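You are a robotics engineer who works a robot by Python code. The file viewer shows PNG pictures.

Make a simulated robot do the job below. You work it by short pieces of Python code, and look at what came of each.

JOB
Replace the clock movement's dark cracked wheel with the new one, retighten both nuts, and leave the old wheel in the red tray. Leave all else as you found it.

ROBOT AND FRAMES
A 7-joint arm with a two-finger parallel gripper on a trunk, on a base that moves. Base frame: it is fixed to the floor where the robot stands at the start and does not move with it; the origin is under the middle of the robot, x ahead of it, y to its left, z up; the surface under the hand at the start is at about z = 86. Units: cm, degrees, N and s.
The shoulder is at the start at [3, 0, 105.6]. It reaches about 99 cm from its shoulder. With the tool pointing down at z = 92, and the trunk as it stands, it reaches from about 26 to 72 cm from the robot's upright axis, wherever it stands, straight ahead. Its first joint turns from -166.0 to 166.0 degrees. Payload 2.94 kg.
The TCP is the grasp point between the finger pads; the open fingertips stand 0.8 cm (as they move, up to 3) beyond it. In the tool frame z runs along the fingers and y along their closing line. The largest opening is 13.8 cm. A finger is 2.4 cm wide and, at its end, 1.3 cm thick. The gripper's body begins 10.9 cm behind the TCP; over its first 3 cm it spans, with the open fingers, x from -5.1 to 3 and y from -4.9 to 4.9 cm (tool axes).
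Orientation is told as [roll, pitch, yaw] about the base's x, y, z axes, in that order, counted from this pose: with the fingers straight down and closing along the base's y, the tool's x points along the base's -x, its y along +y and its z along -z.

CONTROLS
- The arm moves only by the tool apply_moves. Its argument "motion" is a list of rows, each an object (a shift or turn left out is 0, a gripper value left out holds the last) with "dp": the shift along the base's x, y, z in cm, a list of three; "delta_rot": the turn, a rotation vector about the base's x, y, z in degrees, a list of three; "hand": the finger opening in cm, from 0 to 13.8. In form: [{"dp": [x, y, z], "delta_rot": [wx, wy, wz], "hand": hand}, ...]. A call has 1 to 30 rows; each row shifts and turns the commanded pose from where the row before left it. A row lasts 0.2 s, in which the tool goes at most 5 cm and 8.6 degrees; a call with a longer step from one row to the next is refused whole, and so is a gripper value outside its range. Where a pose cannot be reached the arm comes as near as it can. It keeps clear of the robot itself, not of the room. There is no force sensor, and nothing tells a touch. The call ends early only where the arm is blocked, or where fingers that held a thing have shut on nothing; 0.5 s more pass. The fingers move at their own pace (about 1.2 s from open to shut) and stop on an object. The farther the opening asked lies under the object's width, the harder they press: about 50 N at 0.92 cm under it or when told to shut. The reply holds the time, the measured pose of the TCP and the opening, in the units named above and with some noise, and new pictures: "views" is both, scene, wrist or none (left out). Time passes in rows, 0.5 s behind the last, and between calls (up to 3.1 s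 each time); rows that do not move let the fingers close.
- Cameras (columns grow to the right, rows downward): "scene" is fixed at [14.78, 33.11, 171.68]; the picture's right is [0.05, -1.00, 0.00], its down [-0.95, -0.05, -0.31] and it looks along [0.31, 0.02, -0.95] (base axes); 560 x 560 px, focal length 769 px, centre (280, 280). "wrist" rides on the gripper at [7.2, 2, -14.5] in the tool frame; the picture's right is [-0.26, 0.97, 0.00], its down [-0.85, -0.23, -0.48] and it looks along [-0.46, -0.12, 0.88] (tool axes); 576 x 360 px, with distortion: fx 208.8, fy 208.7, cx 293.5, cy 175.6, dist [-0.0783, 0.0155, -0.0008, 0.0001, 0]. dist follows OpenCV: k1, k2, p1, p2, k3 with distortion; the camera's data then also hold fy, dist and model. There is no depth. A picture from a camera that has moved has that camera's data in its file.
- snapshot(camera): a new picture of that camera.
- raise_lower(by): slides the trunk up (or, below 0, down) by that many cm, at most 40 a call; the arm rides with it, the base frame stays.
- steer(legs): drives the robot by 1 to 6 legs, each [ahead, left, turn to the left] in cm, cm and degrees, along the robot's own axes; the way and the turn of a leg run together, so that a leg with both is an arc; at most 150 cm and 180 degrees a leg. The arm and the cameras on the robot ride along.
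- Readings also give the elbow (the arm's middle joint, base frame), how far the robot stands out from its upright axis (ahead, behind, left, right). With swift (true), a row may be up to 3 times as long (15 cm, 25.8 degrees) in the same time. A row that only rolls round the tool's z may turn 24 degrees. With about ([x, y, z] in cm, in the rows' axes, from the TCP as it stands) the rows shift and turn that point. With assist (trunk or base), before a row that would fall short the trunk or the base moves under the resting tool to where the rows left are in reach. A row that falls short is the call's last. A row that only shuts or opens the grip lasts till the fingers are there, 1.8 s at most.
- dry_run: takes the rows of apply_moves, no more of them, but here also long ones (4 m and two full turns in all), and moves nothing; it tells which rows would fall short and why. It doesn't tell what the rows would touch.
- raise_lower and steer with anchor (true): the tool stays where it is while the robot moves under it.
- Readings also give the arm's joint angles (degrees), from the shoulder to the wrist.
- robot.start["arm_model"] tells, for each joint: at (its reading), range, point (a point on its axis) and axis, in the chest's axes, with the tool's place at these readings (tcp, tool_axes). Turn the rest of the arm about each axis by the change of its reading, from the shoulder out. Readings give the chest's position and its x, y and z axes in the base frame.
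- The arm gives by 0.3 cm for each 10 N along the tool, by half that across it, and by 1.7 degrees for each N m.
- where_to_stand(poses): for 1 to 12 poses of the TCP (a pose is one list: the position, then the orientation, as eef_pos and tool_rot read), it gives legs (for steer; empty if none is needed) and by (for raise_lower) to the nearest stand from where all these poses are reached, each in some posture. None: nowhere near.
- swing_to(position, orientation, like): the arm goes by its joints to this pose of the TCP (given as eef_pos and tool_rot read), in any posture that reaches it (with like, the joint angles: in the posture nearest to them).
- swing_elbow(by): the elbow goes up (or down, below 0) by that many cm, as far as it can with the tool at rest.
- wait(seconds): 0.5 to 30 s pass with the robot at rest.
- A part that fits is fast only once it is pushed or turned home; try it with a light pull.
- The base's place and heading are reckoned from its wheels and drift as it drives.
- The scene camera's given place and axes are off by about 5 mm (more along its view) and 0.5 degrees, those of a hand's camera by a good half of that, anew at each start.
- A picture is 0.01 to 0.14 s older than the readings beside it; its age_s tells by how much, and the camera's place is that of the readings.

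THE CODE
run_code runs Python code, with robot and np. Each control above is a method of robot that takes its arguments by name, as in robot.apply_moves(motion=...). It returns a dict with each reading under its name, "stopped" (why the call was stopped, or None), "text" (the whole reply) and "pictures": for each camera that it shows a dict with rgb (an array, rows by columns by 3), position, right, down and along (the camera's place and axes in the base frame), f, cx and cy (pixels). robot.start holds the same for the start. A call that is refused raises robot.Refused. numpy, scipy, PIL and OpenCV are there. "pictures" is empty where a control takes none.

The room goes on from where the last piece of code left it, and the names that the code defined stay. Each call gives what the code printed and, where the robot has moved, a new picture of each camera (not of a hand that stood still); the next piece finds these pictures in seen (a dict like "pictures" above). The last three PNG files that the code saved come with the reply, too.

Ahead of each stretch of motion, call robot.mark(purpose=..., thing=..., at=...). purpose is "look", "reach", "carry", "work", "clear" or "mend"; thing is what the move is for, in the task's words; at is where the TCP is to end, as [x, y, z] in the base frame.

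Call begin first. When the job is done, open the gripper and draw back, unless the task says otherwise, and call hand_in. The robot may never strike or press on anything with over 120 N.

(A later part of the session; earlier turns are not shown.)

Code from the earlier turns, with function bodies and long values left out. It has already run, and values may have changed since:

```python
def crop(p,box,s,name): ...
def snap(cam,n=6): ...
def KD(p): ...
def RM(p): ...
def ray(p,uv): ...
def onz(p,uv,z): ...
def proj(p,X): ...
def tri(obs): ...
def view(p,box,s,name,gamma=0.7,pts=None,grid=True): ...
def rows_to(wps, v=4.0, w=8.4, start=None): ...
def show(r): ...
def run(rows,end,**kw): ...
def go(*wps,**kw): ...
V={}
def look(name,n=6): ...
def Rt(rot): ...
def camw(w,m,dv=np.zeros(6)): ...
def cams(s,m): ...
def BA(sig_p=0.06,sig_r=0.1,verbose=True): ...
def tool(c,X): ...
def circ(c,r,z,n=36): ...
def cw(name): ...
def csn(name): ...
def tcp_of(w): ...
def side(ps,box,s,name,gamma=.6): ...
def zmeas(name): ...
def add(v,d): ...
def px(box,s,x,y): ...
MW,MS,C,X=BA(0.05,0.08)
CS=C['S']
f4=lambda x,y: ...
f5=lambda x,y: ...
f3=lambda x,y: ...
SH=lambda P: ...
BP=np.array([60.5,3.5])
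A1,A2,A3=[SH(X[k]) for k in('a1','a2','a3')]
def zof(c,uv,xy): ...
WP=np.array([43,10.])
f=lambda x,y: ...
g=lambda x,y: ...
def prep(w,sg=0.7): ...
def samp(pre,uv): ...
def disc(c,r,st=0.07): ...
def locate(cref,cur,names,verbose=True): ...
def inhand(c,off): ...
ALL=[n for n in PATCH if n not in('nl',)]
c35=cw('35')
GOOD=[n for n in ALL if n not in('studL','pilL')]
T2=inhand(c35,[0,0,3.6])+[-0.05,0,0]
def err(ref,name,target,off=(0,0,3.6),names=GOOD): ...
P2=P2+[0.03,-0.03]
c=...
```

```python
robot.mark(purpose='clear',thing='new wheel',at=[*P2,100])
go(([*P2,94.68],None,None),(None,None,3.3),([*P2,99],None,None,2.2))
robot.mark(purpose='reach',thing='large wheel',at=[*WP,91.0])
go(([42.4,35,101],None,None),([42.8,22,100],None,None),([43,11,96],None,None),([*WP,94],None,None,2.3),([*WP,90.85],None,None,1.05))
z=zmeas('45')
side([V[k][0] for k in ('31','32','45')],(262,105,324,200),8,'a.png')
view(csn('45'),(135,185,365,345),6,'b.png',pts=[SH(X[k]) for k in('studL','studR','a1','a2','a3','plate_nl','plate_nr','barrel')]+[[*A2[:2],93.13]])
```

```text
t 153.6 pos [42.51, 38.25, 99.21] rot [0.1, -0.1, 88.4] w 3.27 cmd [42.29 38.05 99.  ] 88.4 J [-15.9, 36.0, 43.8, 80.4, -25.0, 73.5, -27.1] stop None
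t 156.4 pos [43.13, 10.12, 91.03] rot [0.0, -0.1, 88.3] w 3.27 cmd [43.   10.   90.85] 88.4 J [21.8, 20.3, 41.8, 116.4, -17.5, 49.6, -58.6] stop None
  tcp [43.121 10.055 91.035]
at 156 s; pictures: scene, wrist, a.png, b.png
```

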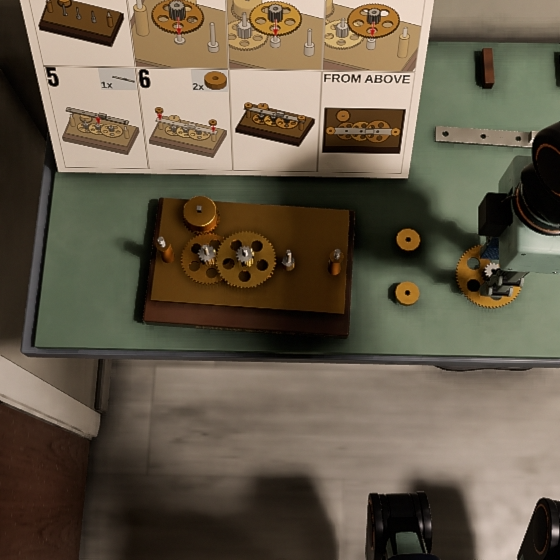

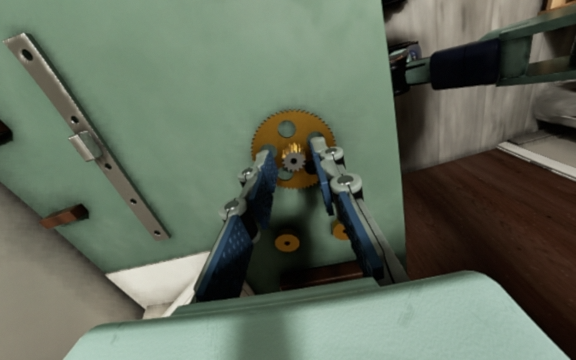

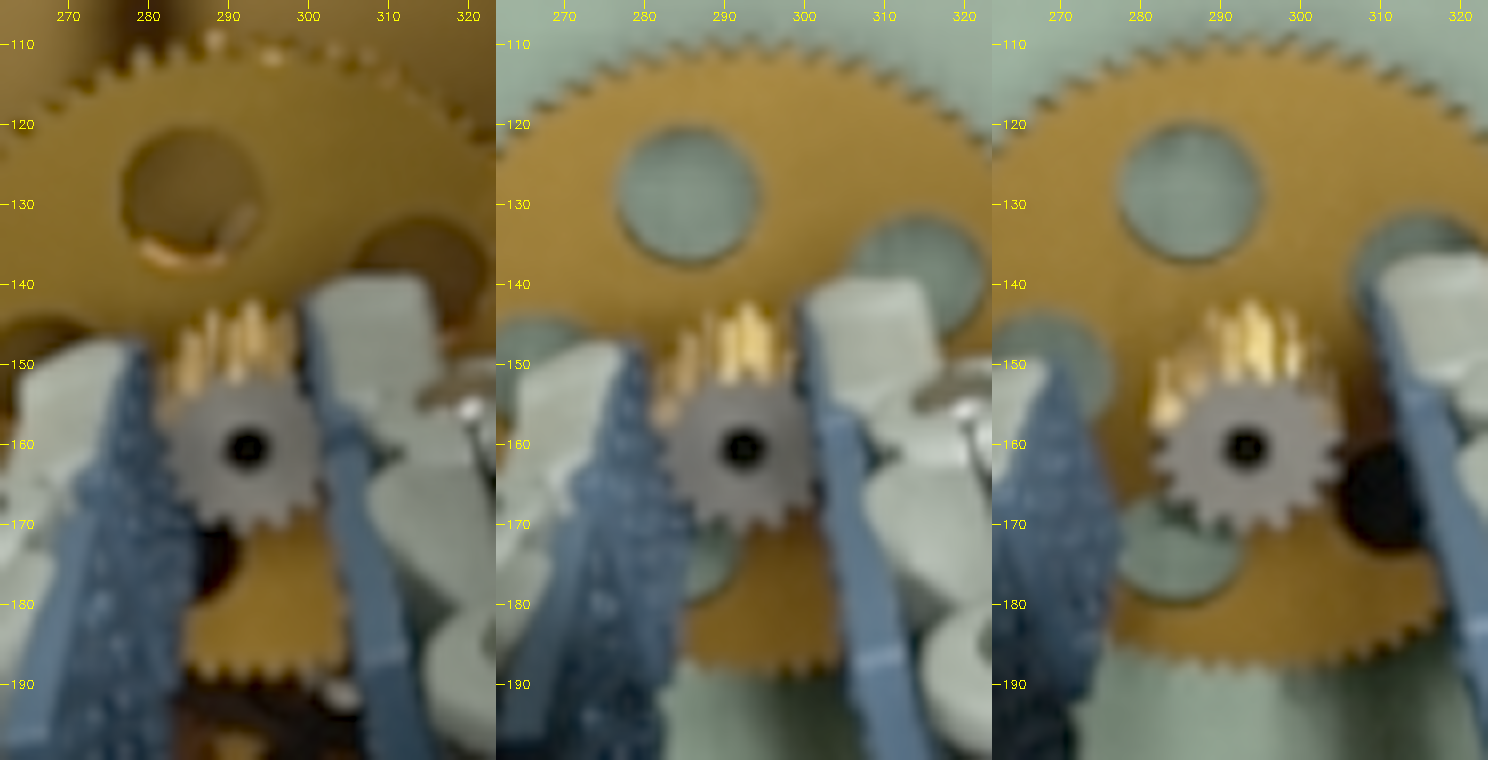

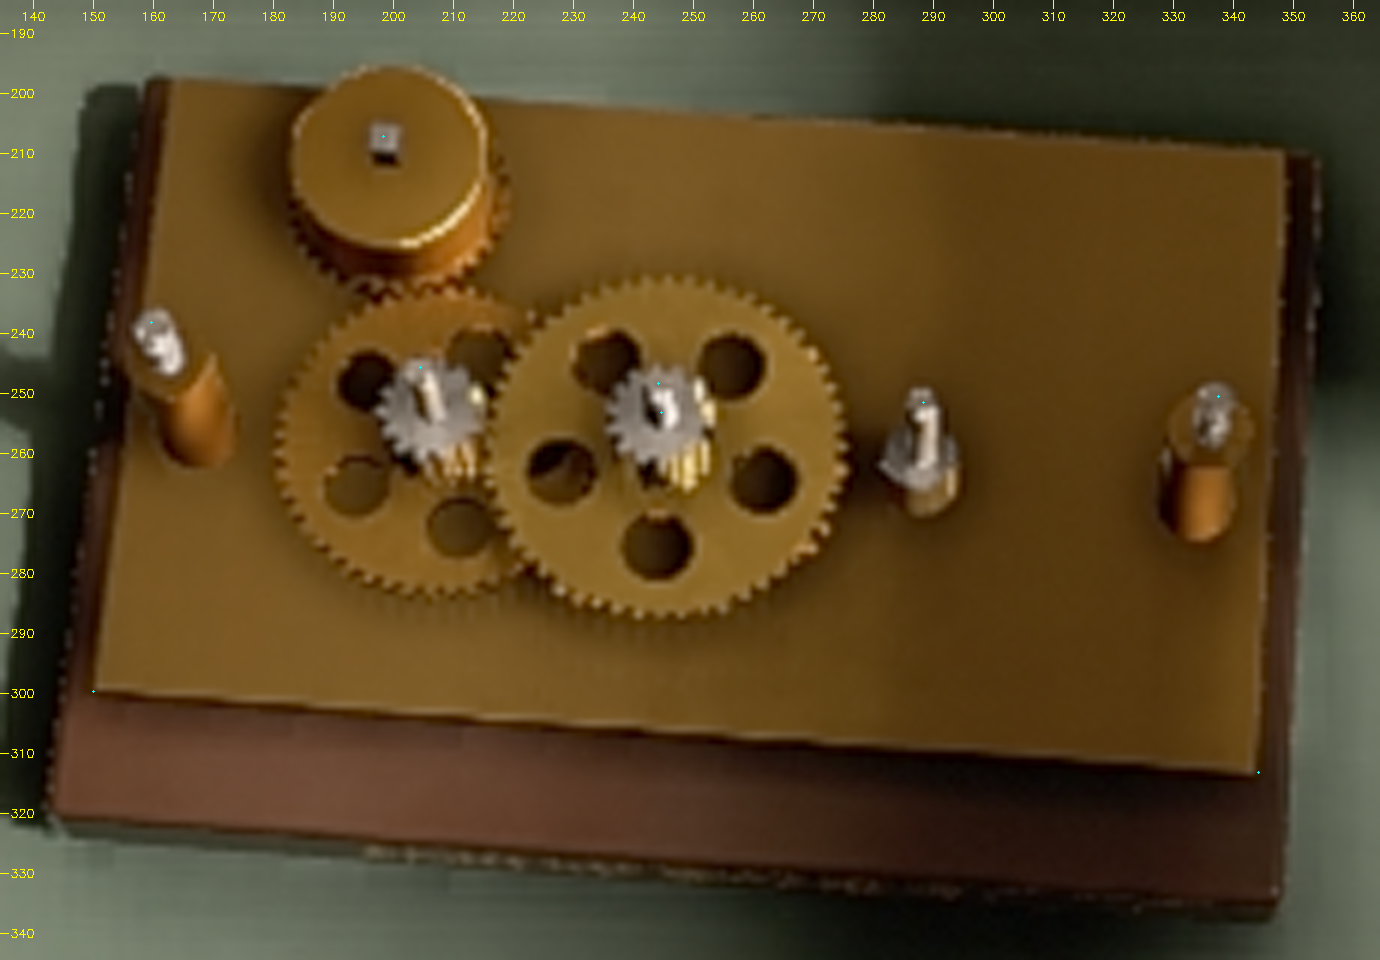

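```python
go((None,None,1.0))
P3=np.array([42.18,33.2])
robot.mark(purpose='carry',thing='large wheel',at=[*P3,95.45])
go(([*WP,94],None,None,1.6),([42.8,16,100.5],None,None),([42.3,31.5,101.3],None,None),([*P3,100.5],None,None,1.9),([*P3,98.65],None,None,0.95))
c31=cw('31'); G3=['studR','fr','nr','pilR','en0','ef0','en1','ef1','en2','er0','er1','er2']
c30=locate(c31,'30',G3); c29=locate(c31,'29',G3)
T3=inhand(c30,[0,0,3.6]); print(T3,inhand(c31,[0,0,3.6]))
print('arbor vs bore in 30',onz(c30,(292.6,164.3),94.64),onz(c30,(292.4,160.6),93.75),' 29:',onz(c29,(293.1,162.3),94.64),onz(c29,(293.2,158.6),93.75))
c,e=err(c31,'46',T3,names=G3)
side([V[k][0] for k in ('31','46')],(240,75,350,215),7,'a.png')
```

```text
t 157.5 pos [43.13, 10.12, 91.0] rot [0.0, -0.1, 88.3] w 1.77 cmd [43.   10.   90.85] 88.4 J [21.8, 20.3, 41.8, 116.4, -17.5, 49.6, -58.5] stop None
t 160.3 pos [42.52, 33.19, 98.8] rot [0.0, 0.0, 88.3] w 1.77 cmd [42.18 33.2  98.65] 88.4 J [-7.8, 31.0, 45.7, 89.1, -23.0, 69.7, -30.9] stop None
30 dx [ 0.122 -0.075  0.136  0.023  0.023 -0.025] tcp [42.41  33.204 95.602] {'studR': 0.36, 'fr': 0.12, 'nr': 0.17, 'pilR': 0.27, 'en0': 0.11, 'ef0': 0.08, 'en1': 0.14, 'ef1': 0.06, 'en2': 0.09, 'er0': 0.16, 'er1': 0.13, 'er2': 0.1}
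29 dx [ 0.097 -0.088  0.056 -0.005 -0.011 -0.1  ] tcp [42.476 33.208 95.823] {'studR': 0.28, 'fr': 0.09, 'nr': 0.17, 'pilR': 0.24, 'en0': 0.12, 'ef0': 0.07, 'en1': 0.13, 'ef1': 0.08, 'en2': 0.24, 'er0': 0.16, 'er1': 0.15, 'er2': 0.1}
[42.423 33.193 92.002] [42.408 33.204 95.115]
arbor vs bore in 30 [42.361 33.193 94.64 ] [42.406 33.261 93.75 ]  29: [42.358 33.139 94.64 ] [42.366 33.205 93.75 ]
   46 tcp [42.516 33.092 98.83 ] err [ 0.084 -0.097]
at 160 s; pictures: scene, wrist, a.png
```

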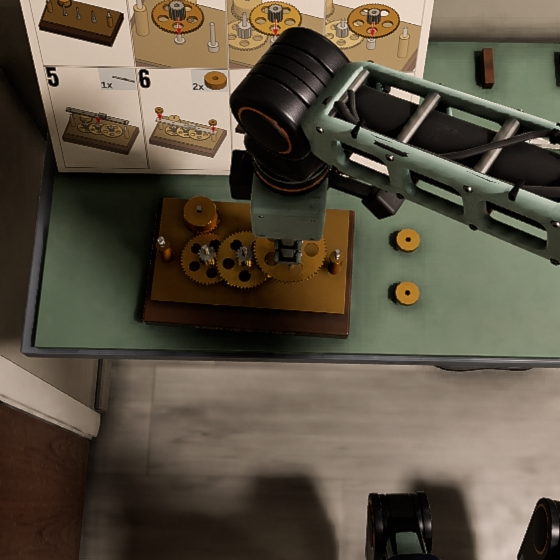

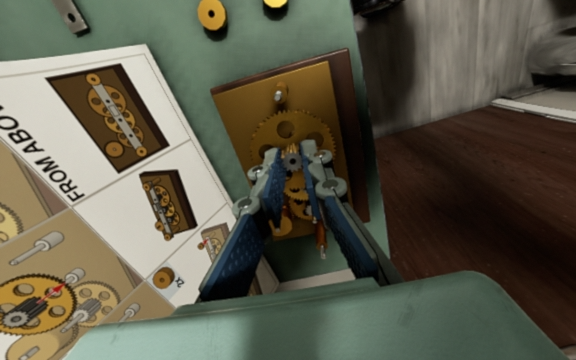

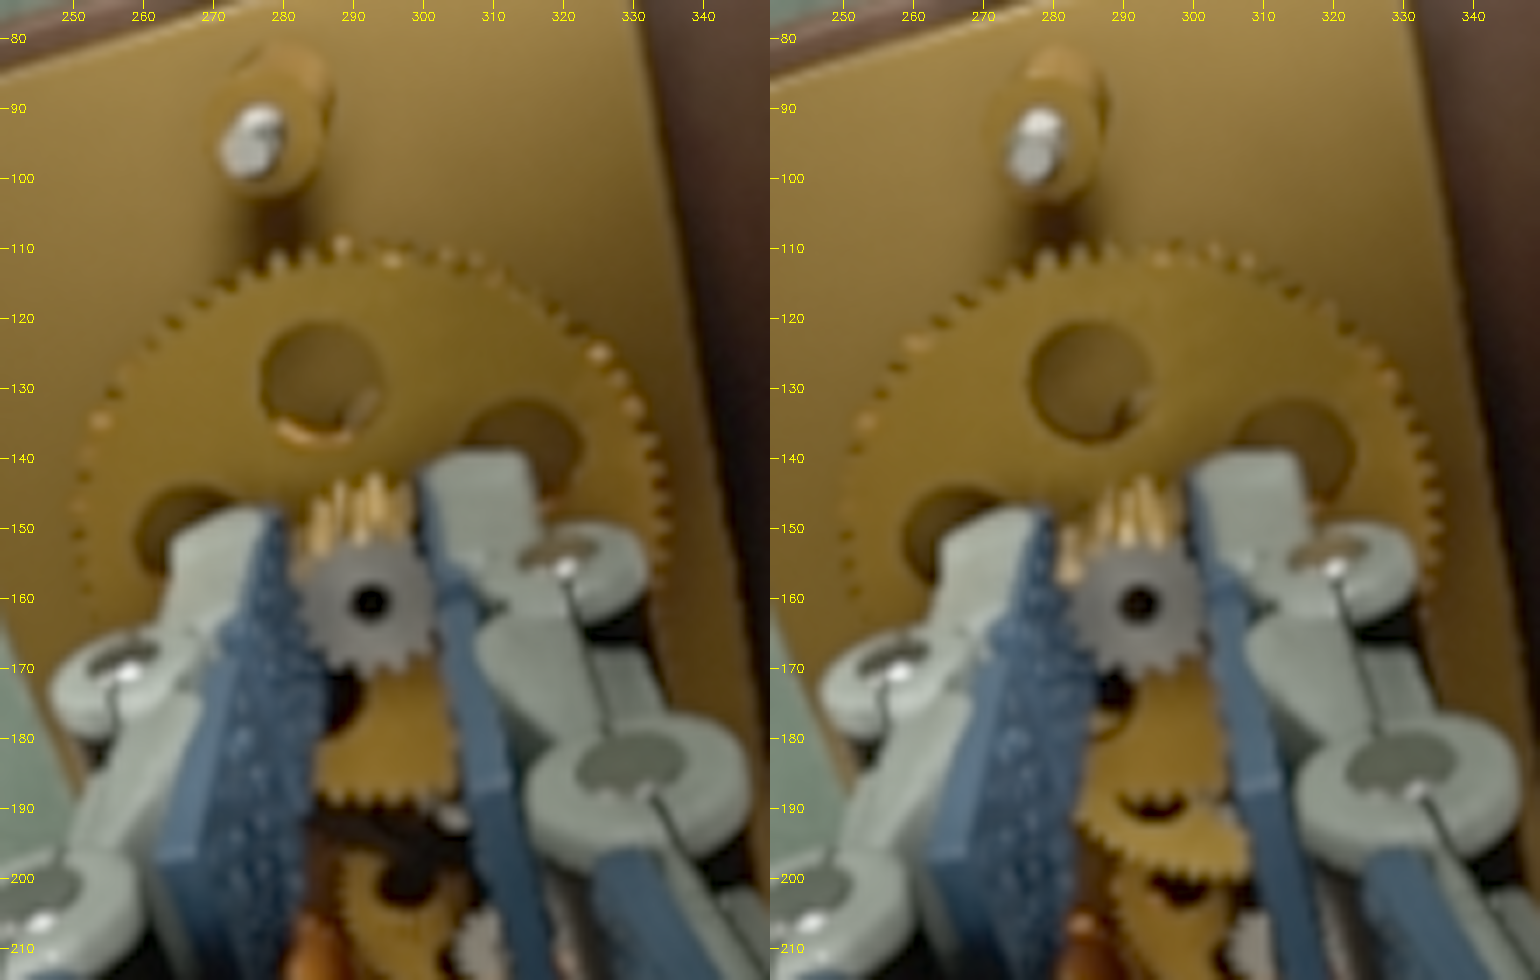

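```python
T3=T3+[-0.04,-0.04,0]
P3=P3+[-0.12,0.045]
go(([*P3,98.35],None,None))
c,e=err(c31,'47',T3,names=G3)
assert np.hypot(*e[:2])<0.12
P3=P3-e[:2]
go(([*P3,98.25],None,None),([*P3,97.6],None,None,0.17))
c,e=err(c31,'48',T3,names=G3)
if c['tcp'][2]<97.95:
    go(([*P3,96.9],None,None,0.4),([*P3,96.2],None,None,0.24))
    c,e=err(c31,'49',T3,names=G3)
    if c['tcp'][2]<96.55:
        go(([*P3,95.15],None,None,0.27))
        c,e=err(c31,'50',T3,names=G3)
        side([V[k][0] for k in ('30','50')],(240,75,350,215),7,'a.png')
```

```text
t 160.7 pos [42.12, 33.21, 98.53] rot [0.0, 0.0, 88.3] w 1.77 cmd [42.06  33.245 98.35 ] 88.4 J [-8.0, 31.1, 45.6, 89.6, -23.1, 69.2, -30.5] stop None
   47 tcp [42.309 33.189 98.482] err [-0.08   0.037]
t 161.9 pos [42.19, 33.22, 97.77] rot [0.0, -0.2, 88.3] w 1.77 cmd [42.14  33.208 97.6  ] 88.4 J [-7.9, 31.3, 45.4, 90.3, -23.3, 68.1, -30.4] stop None
   48 tcp [42.358 33.184 97.832] err [-0.027  0.047]
t 163.2 pos [42.19, 33.29, 96.32] rot [0.0, -0.1, 88.3] w 1.77 cmd [42.14  33.208 96.2  ] 88.4 J [-8.5, 32.2, 44.7, 91.4, -24.1, 66.4, -29.8] stop None
   49 tcp [42.344 33.211 96.441] err [-0.044  0.063]
t 164.2 pos [42.23, 33.23, 95.33] rot [0.0, -0.1, 88.3] w 1.77 cmd [42.14  33.208 95.15 ] 88.4 J [-8.7, 32.9, 44.3, 92.1, -24.6, 65.2, -29.5] stop None
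   50 tcp [42.381 33.189 95.471] err [-0.006  0.04 ]
at 164 s; pictures: scene, wrist, a.png
```

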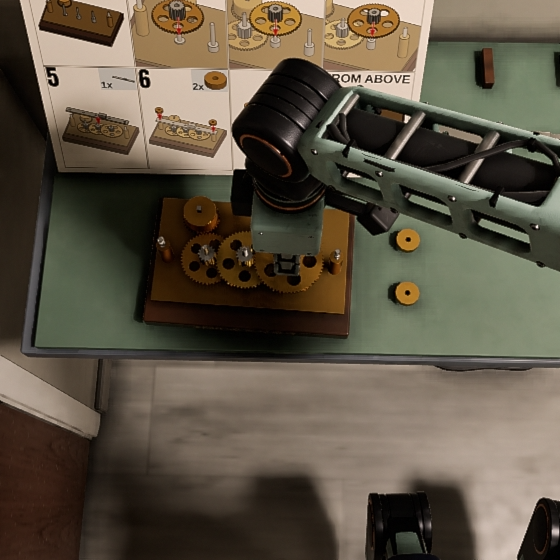

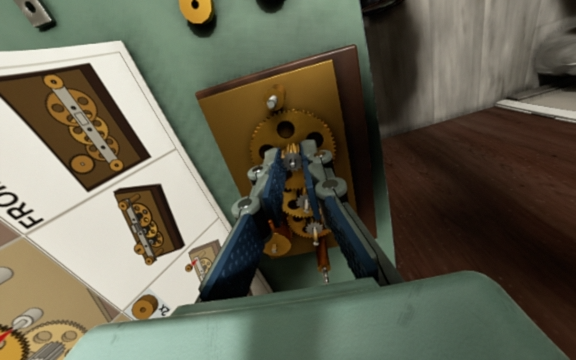

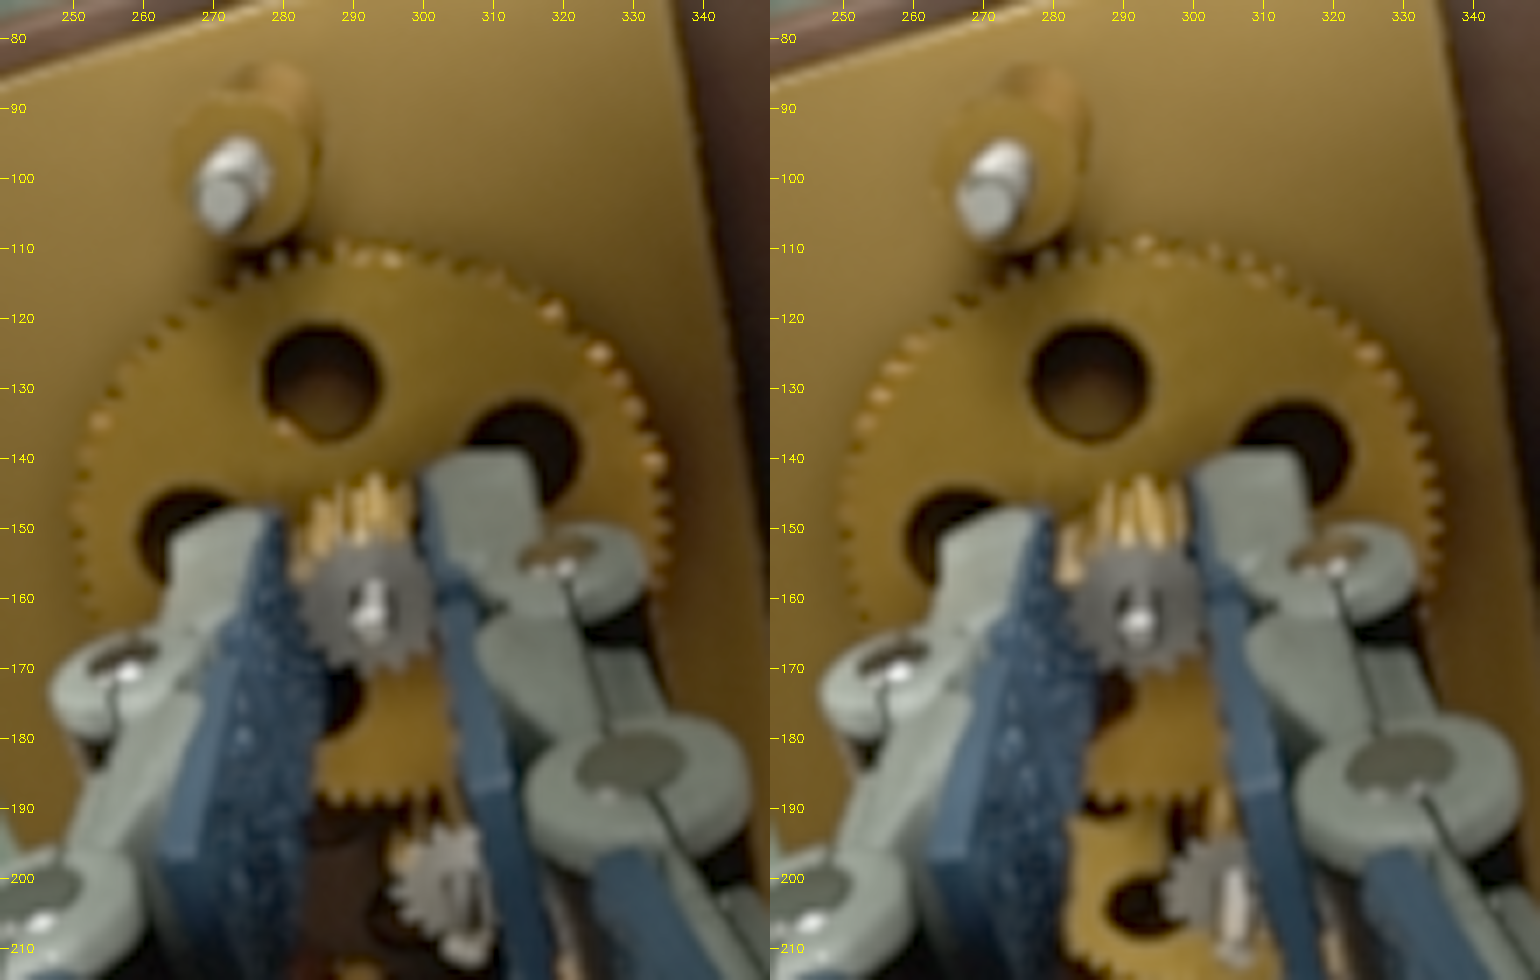

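```python
robot.mark(purpose='clear',thing='large wheel',at=[*P3,100])
go(([*P3,95.28],None,None),(None,None,3.3),([*P3,99.6],None,None,2.2))
robot.mark(purpose='reach',thing='bridge',at=[*BP,91.1])
go(([43.5,31,101],None,None),([50,14,100.5],None,None),([59.5,4.5,96],None,2.8),([*BP,94],None,None,2.5),([*BP,91.0],None,None,1.0))
z=zmeas('51')
side([V[k][0] for k in ('28','51')],(235,35,345,260),5,'a.png')
view(csn('51'),(135,185,365,345),6,'b.png',pts=[SH(X[k]) for k in('studL','studR','a1','a2','a3','plate_nl','plate_nr','barrel','h1','h2')]+[[*A2[:2],93.13]])
```

```text
t 165.7 pos [42.24, 33.55, 100.05] rot [-0.1, -0.1, 88.4] w 3.3 cmd [42.14  33.208 99.6  ] 88.4 J [-8.7, 30.6, 45.4, 87.4, -22.3, 71.5, -31.1] stop None
t 168.9 pos [60.53, 3.41, 91.28] rot [-0.1, 0.1, 88.4] w 2.75 cmd [60.5  3.5 91. ] 88.4 J [20.0, 43.6, 38.2, 79.3, -27.8, 66.4, -66.9] stop None
  tcp [60.521  3.413 91.214]
at 169 s; pictures: scene, wrist, a.png, b.png
```

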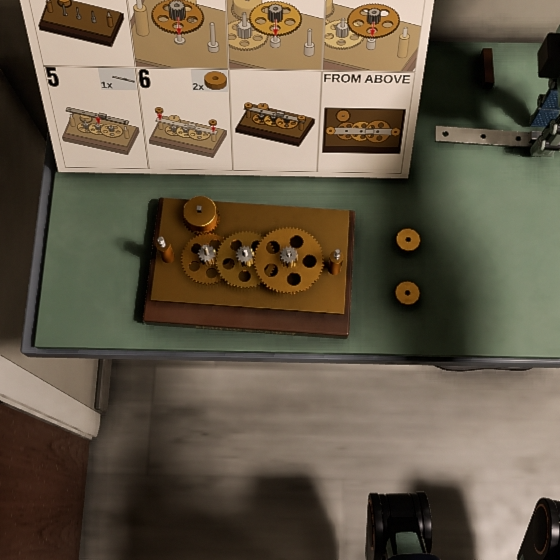

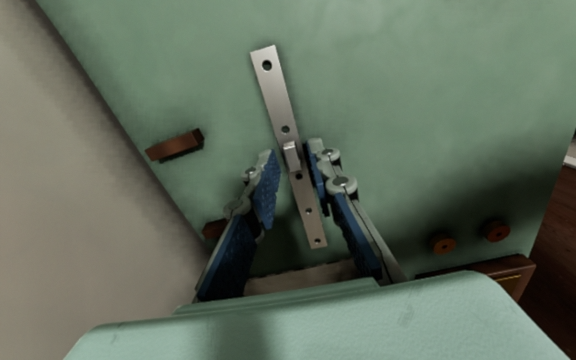

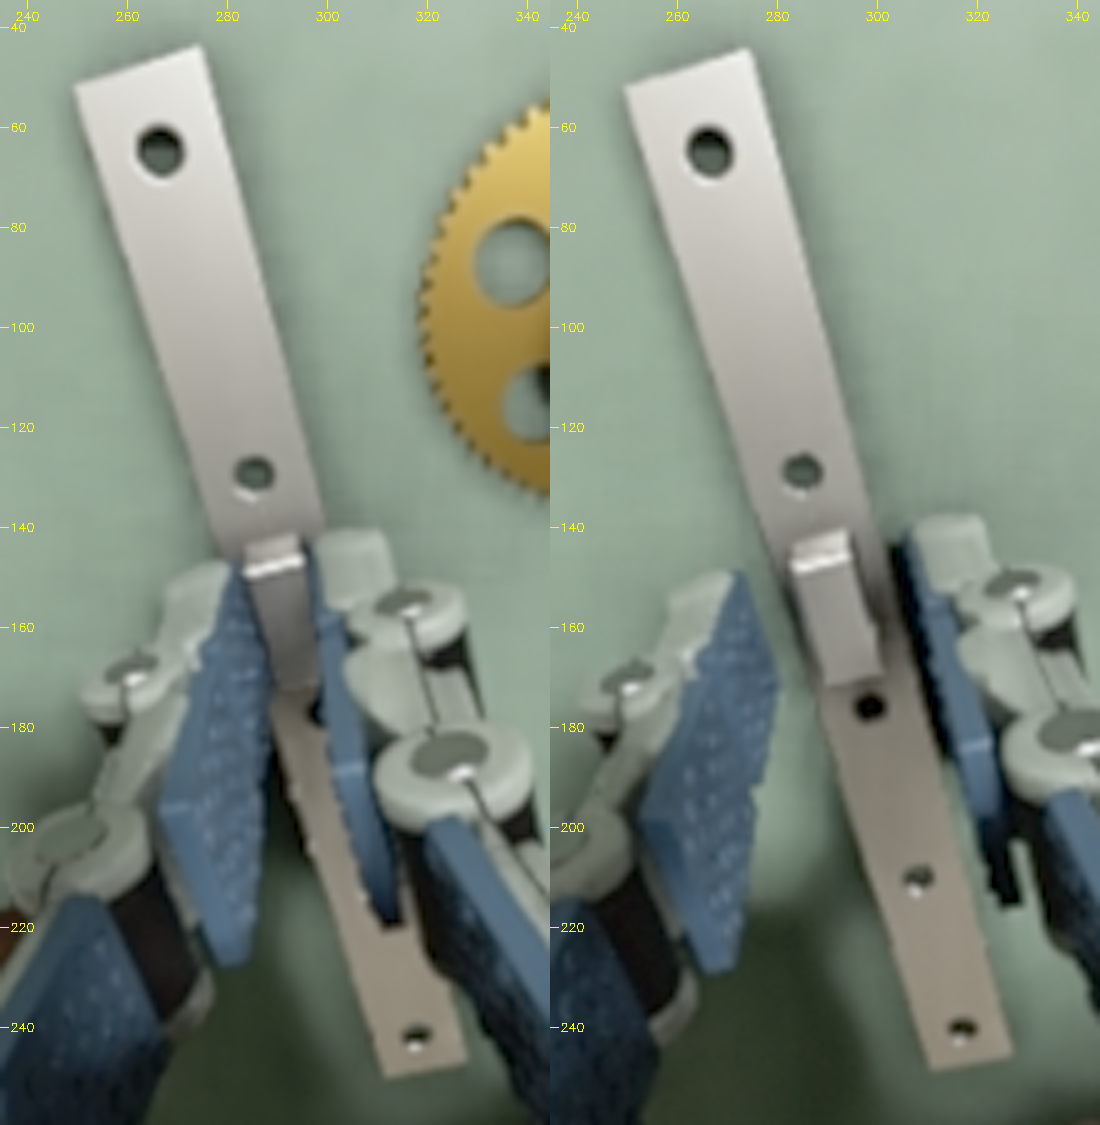

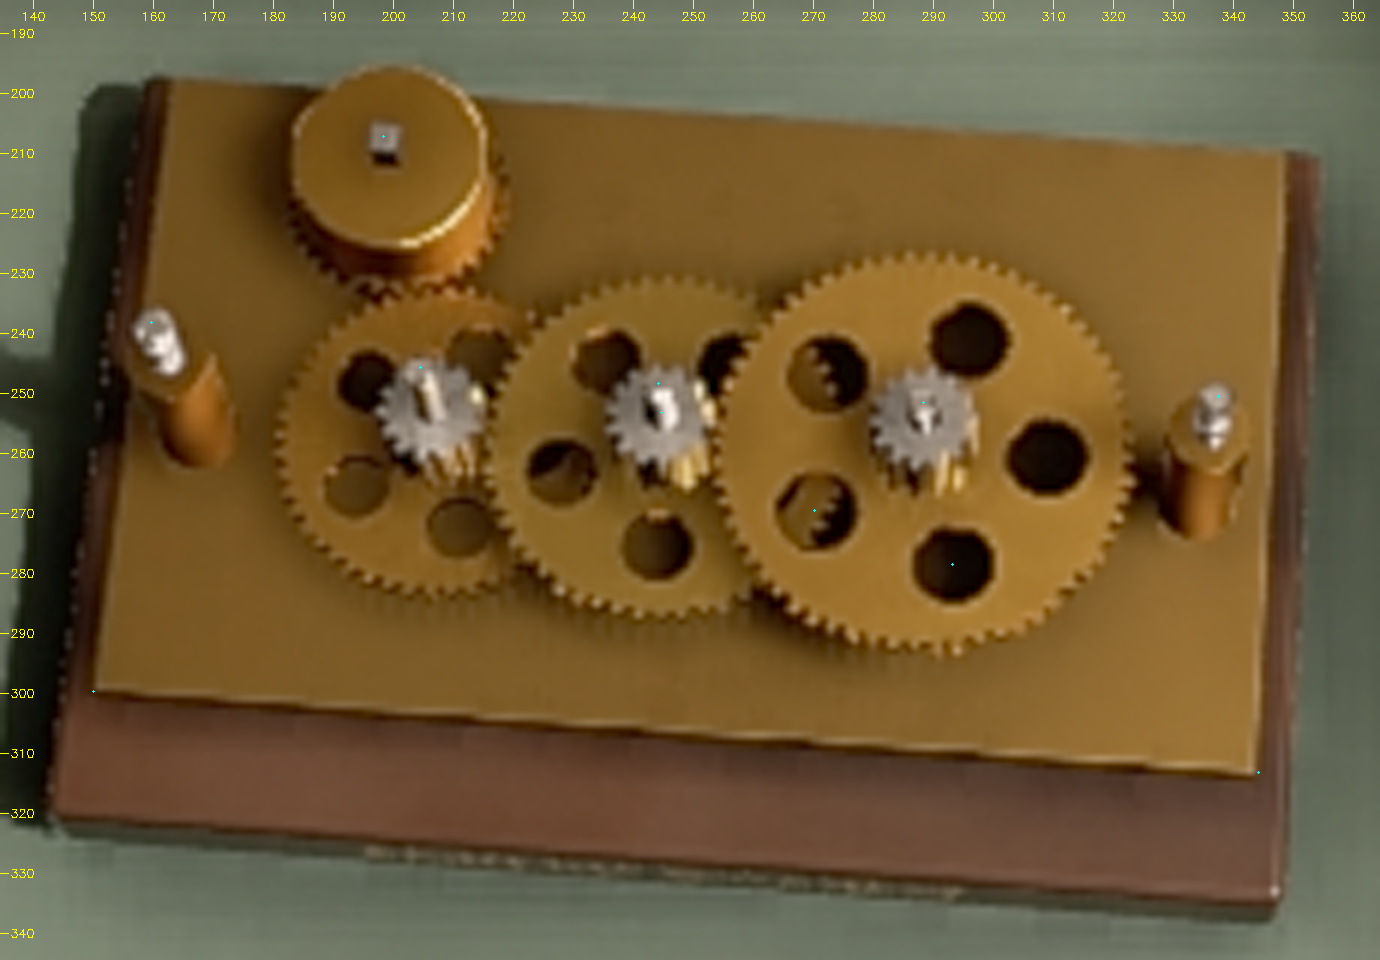

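```python
go(([60.53,3.5,90.85],None,None),(None,None,0.2))
TB=np.array([42.27,35.55])
robot.mark(purpose='carry',thing='bridge',at=[*TB,97.85])
go(([60.3,3.5,94],None,None,1.6),([52,4,99],None,None),([47,8,101],None,None),([42.5,33.5,101.5],None,None),([*TB,101],None,None,1.5),([*TB,99.95],None,None,0.55))
look('52',10)
c27=cw('27'); GB=['fr','nr','en0','ef0','en1','ef1','en2','ef2','en3','er0','er1','er2']
c26=locate(c27,'26',GB); c25=locate(c27,'25',GB); c52=locate(c27,'52',GB)
OR,OL=(7.5,0,3.65),(-11.25,0,3.65)
for cc in (c25,c26,c27,c52): print(inhand(cc,OR),inhand(cc,OL))
side([V[k][0] for k in ('27','52')],(235,35,345,145),7,'a.png')
side([V[k][0] for k in ('27','52')],(285,215,345,260),12,'b.png')
side([V[k][1] for k in ('27','52')],(140,215,360,285),3,'c.png')
```

```text
t 169.8 pos [60.6, 3.54, 91.09] rot [-0.1, 0.1, 88.4] w 1.18 cmd [60.53  3.5  90.85] 88.4 J [20.0, 43.8, 38.1, 79.4, -27.9, 66.2, -66.8] stop None
t 173.8 pos [42.47, 35.4, 100.03] rot [0.0, 0.0, 88.4] w 1.18 cmd [42.27 35.55 99.95] 88.4 J [-10.7, 33.1, 46.6, 84.2, -24.4, 73.2, -28.7] stop None
26 dx [-0.046 -0.073  0.104  0.002 -0.005 -0.022] tcp [42.327 35.557 97.951] {'fr': 0.1, 'nr': 0.15, 'en0': 0.08, 'ef0': 0.11, 'en1': 0.11, 'ef1': 0.07, 'en2': 0.08, 'ef2': 0.09, 'en3': 0.1, 'er0': 0.11, 'er1': 0.08, 'er2': 0.06}
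25 dx [-0.036 -0.077  0.068 -0.015  0.007 -0.024] tcp [42.355 35.546 97.914] {'fr': 0.1, 'nr': 0.14, 'en0': 0.07, 'ef0': 0.11, 'en1': 0.13, 'ef1': 0.07, 'en2': 0.12, 'ef2': 0.1, 'en3': 0.31, 'er0': 0.12, 'er1': 0.11, 'er2': 0.09}
52 dx [-0.045  0.037  0.057  0.014 -0.001  0.032] tcp [ 42.374  35.52  100.127] {'fr': 0.07, 'nr': 0.15, 'en0': 0.06, 'ef0': 0.11, 'en1': 0.08, 'ef1': 0.08, 'en2': 0.14, 'ef2': 0.06, 'en3': 0.12, 'er0': 0.11, 'er1': 0.08, 'er2': 0.08}
[42.125 28.043 94.278] [42.667 46.785 94.244]
[42.108 28.056 94.311] [42.624 46.798 94.285]
[42.17  28.248 96.645] [42.698 46.991 96.61 ]
[42.173 28.026 96.47 ] [42.674 46.77  96.488]
at 174 s; pictures: scene, wrist, a.png, b.png, c.png
```

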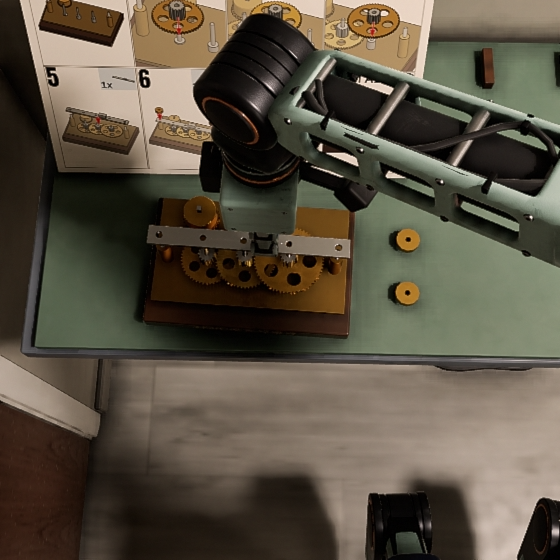

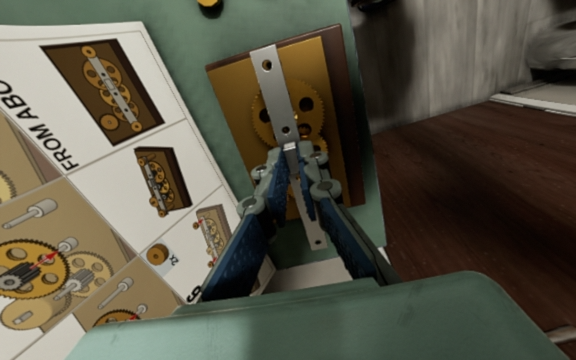

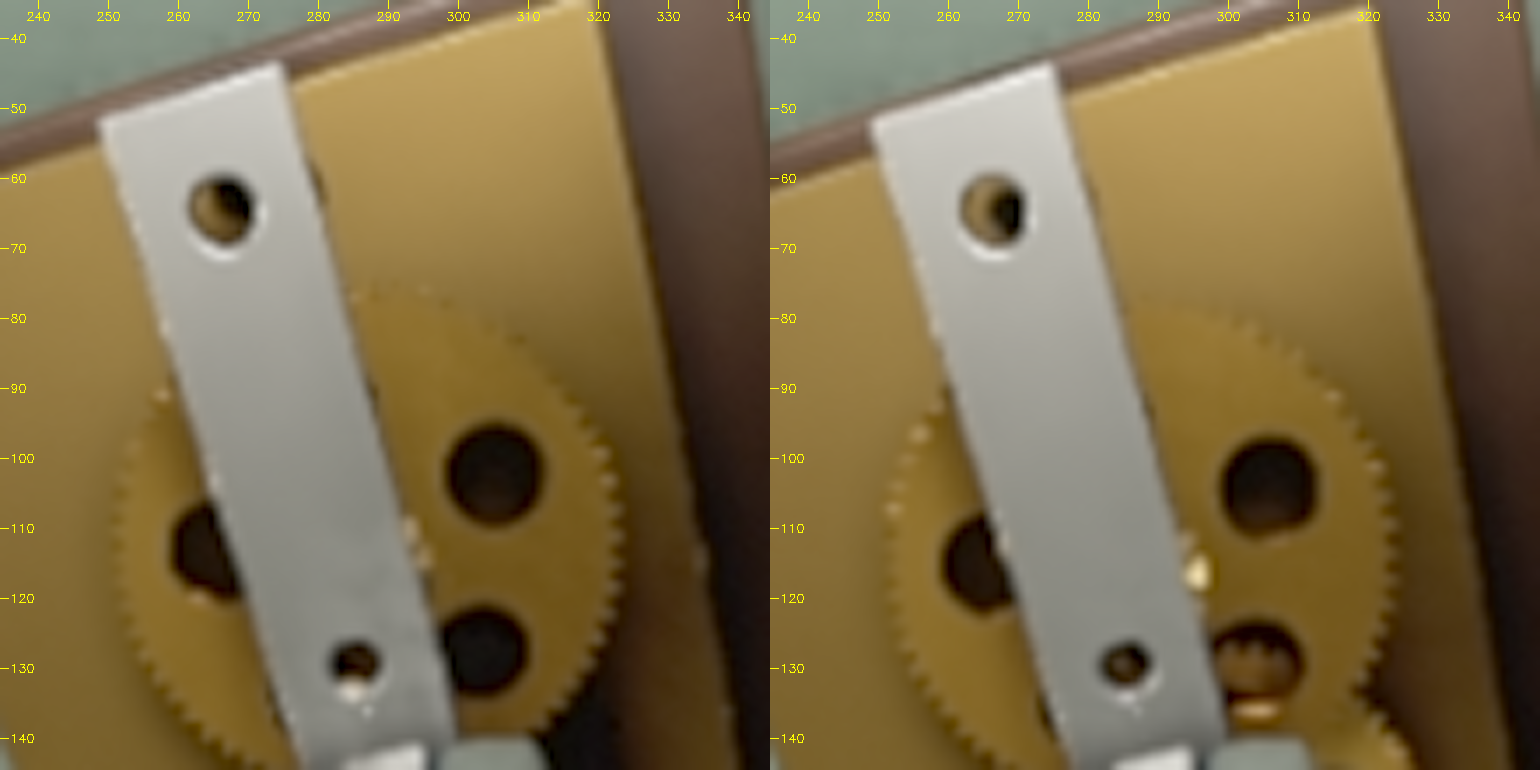

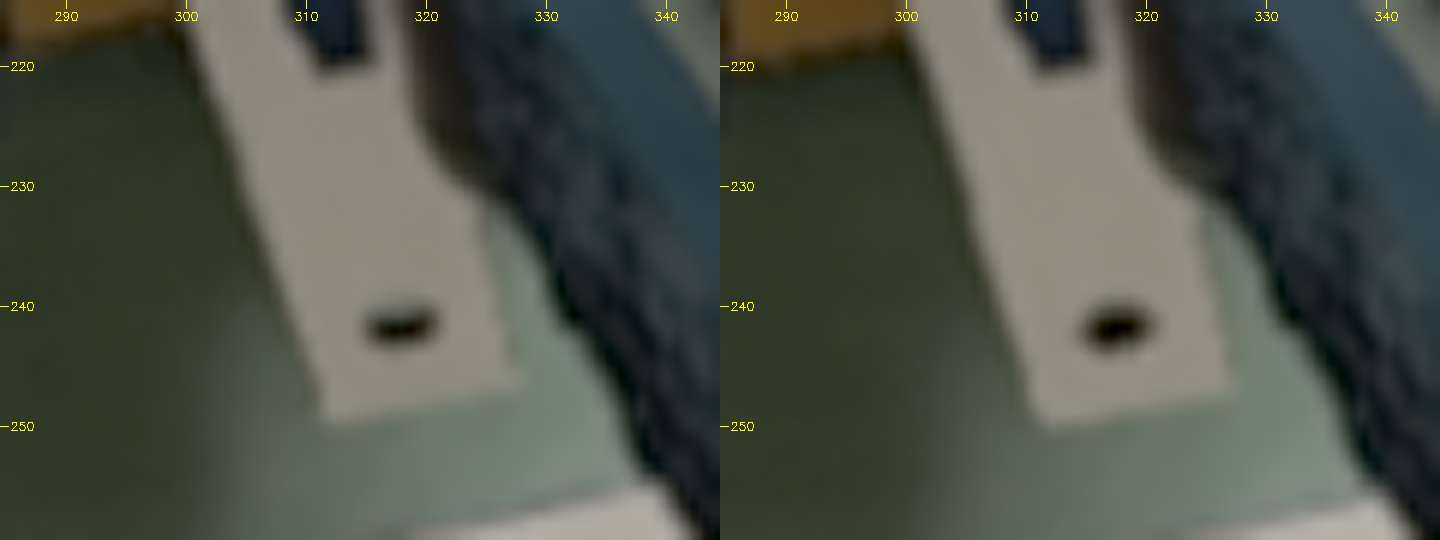

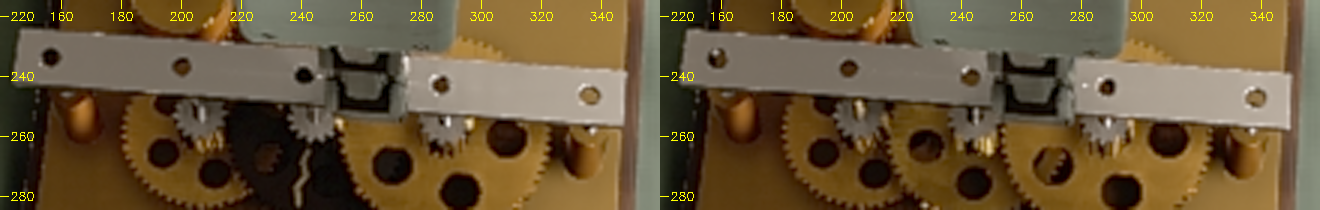

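```python
def berr(name):
    look(name,8); cc=locate(c27,name,GB,False); eR=inhand(cc,OR)-inhand(c26,OR); eL=inhand(cc,OL)-inhand(c26,OL); print('  ',name,cc['tcp'],eR,eL); return cc,(eR+eL)/2
TB=TB+[-0.04,0.01]
go(([*TB,99.7],None,None),([*TB,99.1],None,None,0.15))
cc,e=berr('53'); last='53'
if cc['tcp'][2]<99.42:
    go(([*TB,98.5],None,None,0.3))
    cc,e=berr('54'); last='54'
side([V[k][0] for k in ('52',last)],(235,35,345,260),5,'a.png')
side([V[k][1] for k in ('26',last)],(140,215,360,285),3,'c.png')
```

```text
t 175.1 pos [42.32, 35.55, 99.08] rot [0.0, 0.0, 88.4] w 1.18 cmd [42.23 35.56 99.1 ] 88.4 J [-10.9, 33.6, 46.2, 85.1, -24.8, 71.9, -28.3] stop None
   53 [42.352 35.578 99.201] [0.044 0.029 1.233] [0.022 0.03  1.277]
t 175.8 pos [42.3, 35.59, 98.72] rot [0.0, 0.1, 88.4] w 1.18 cmd [42.23 35.56 98.5 ] 88.4 J [-11.0, 33.7, 46.0, 85.7, -24.9, 71.1, -28.1] stop None
   54 [42.253 35.561 98.664] [-0.054  0.003  0.713] [-0.072  0.004  0.714]
at 176 s; pictures: scene, wrist, a.png, c.png
```

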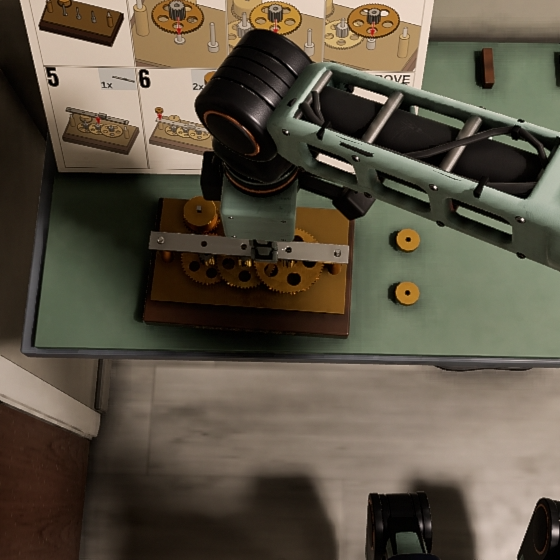

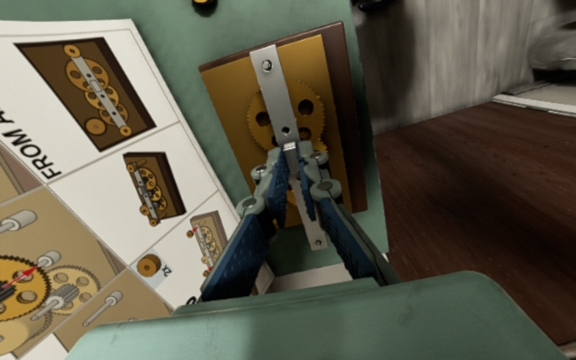

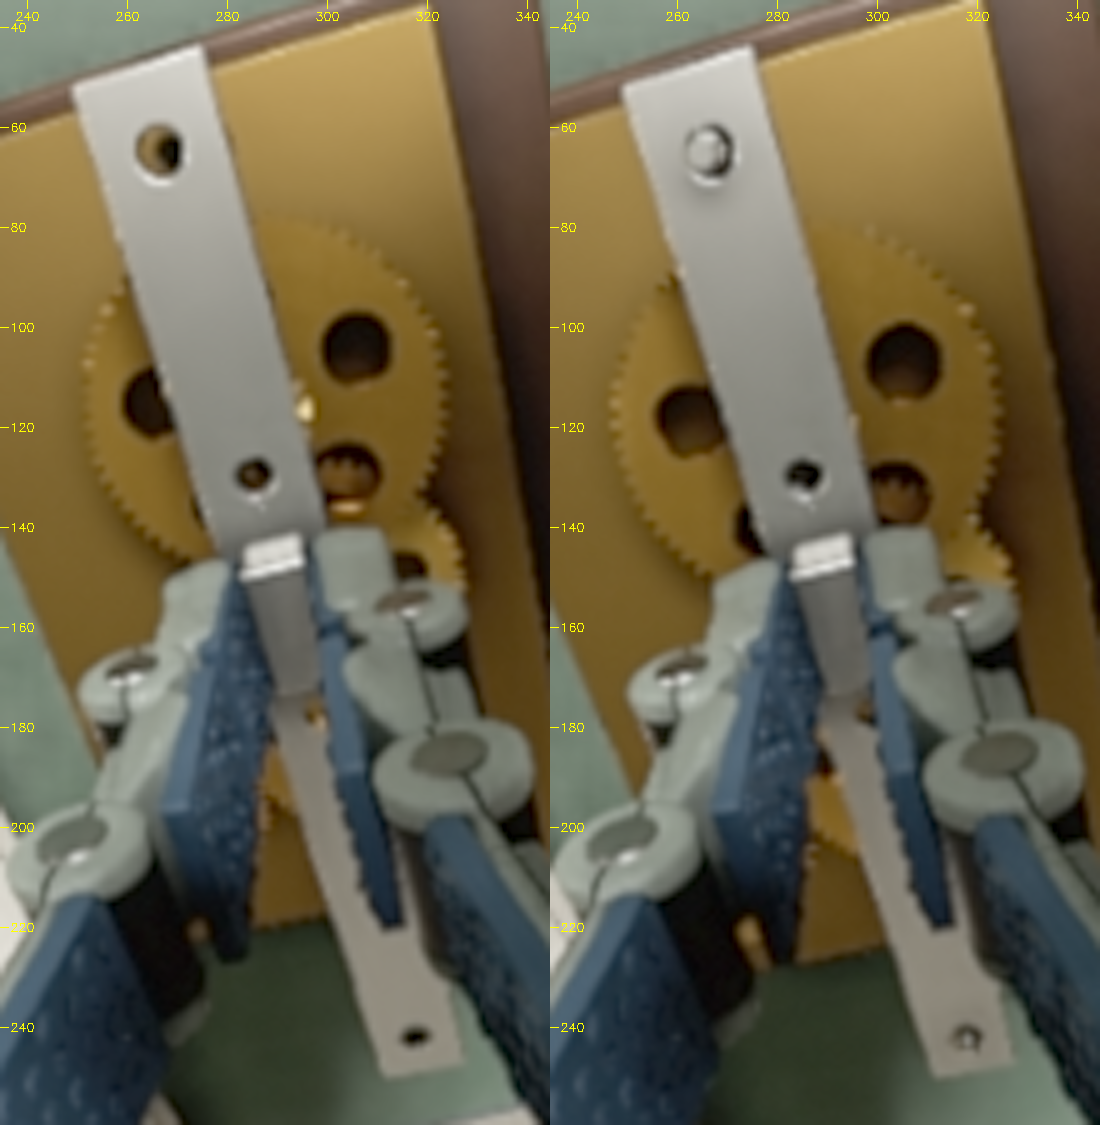

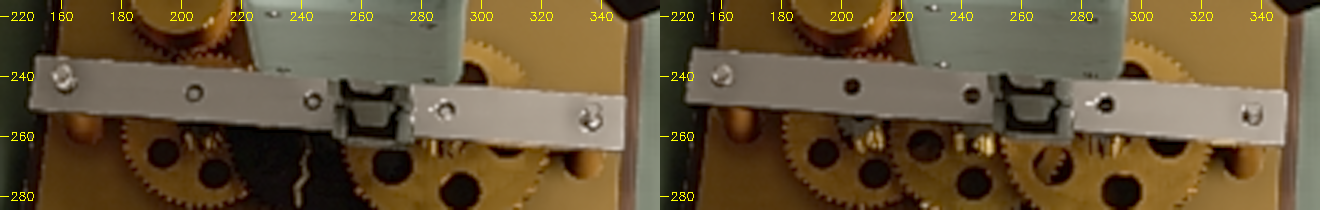

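```python
TB=TB+[0.06,0]
go(([*TB,98.38],None,None),([*TB,97.5],None,None,0.15))
cc,e=berr('55')
side([V[k][0] for k in ('26','55')],(235,35,345,260),5,'a.png')
side([V[k][1] for k in ('26','55')],(140,215,360,285),3,'c.png')
for uv in [(407.5,239.5),(407,292.5)]: print(onz(CS,uv,88.63))
view(csn('55'),(385,220,430,315),10,'b.png')
```

```text
t 177.6 pos [42.5, 35.56, 97.79] rot [0.0, 0.1, 88.4] w 1.18 cmd [42.29 35.56 97.5 ] 88.4 J [-11.1, 34.3, 45.7, 86.2, -25.3, 70.2, -28.0] stop None
   55 [42.386 35.555 97.902] [ 0.078 -0.001 -0.054] [ 0.064 -0.    -0.041]
[46.569 19.543 88.63 ]
[40.159 19.633 88.63 ]
at 178 s; pictures: scene, wrist, a.png, c.png, b.png
```

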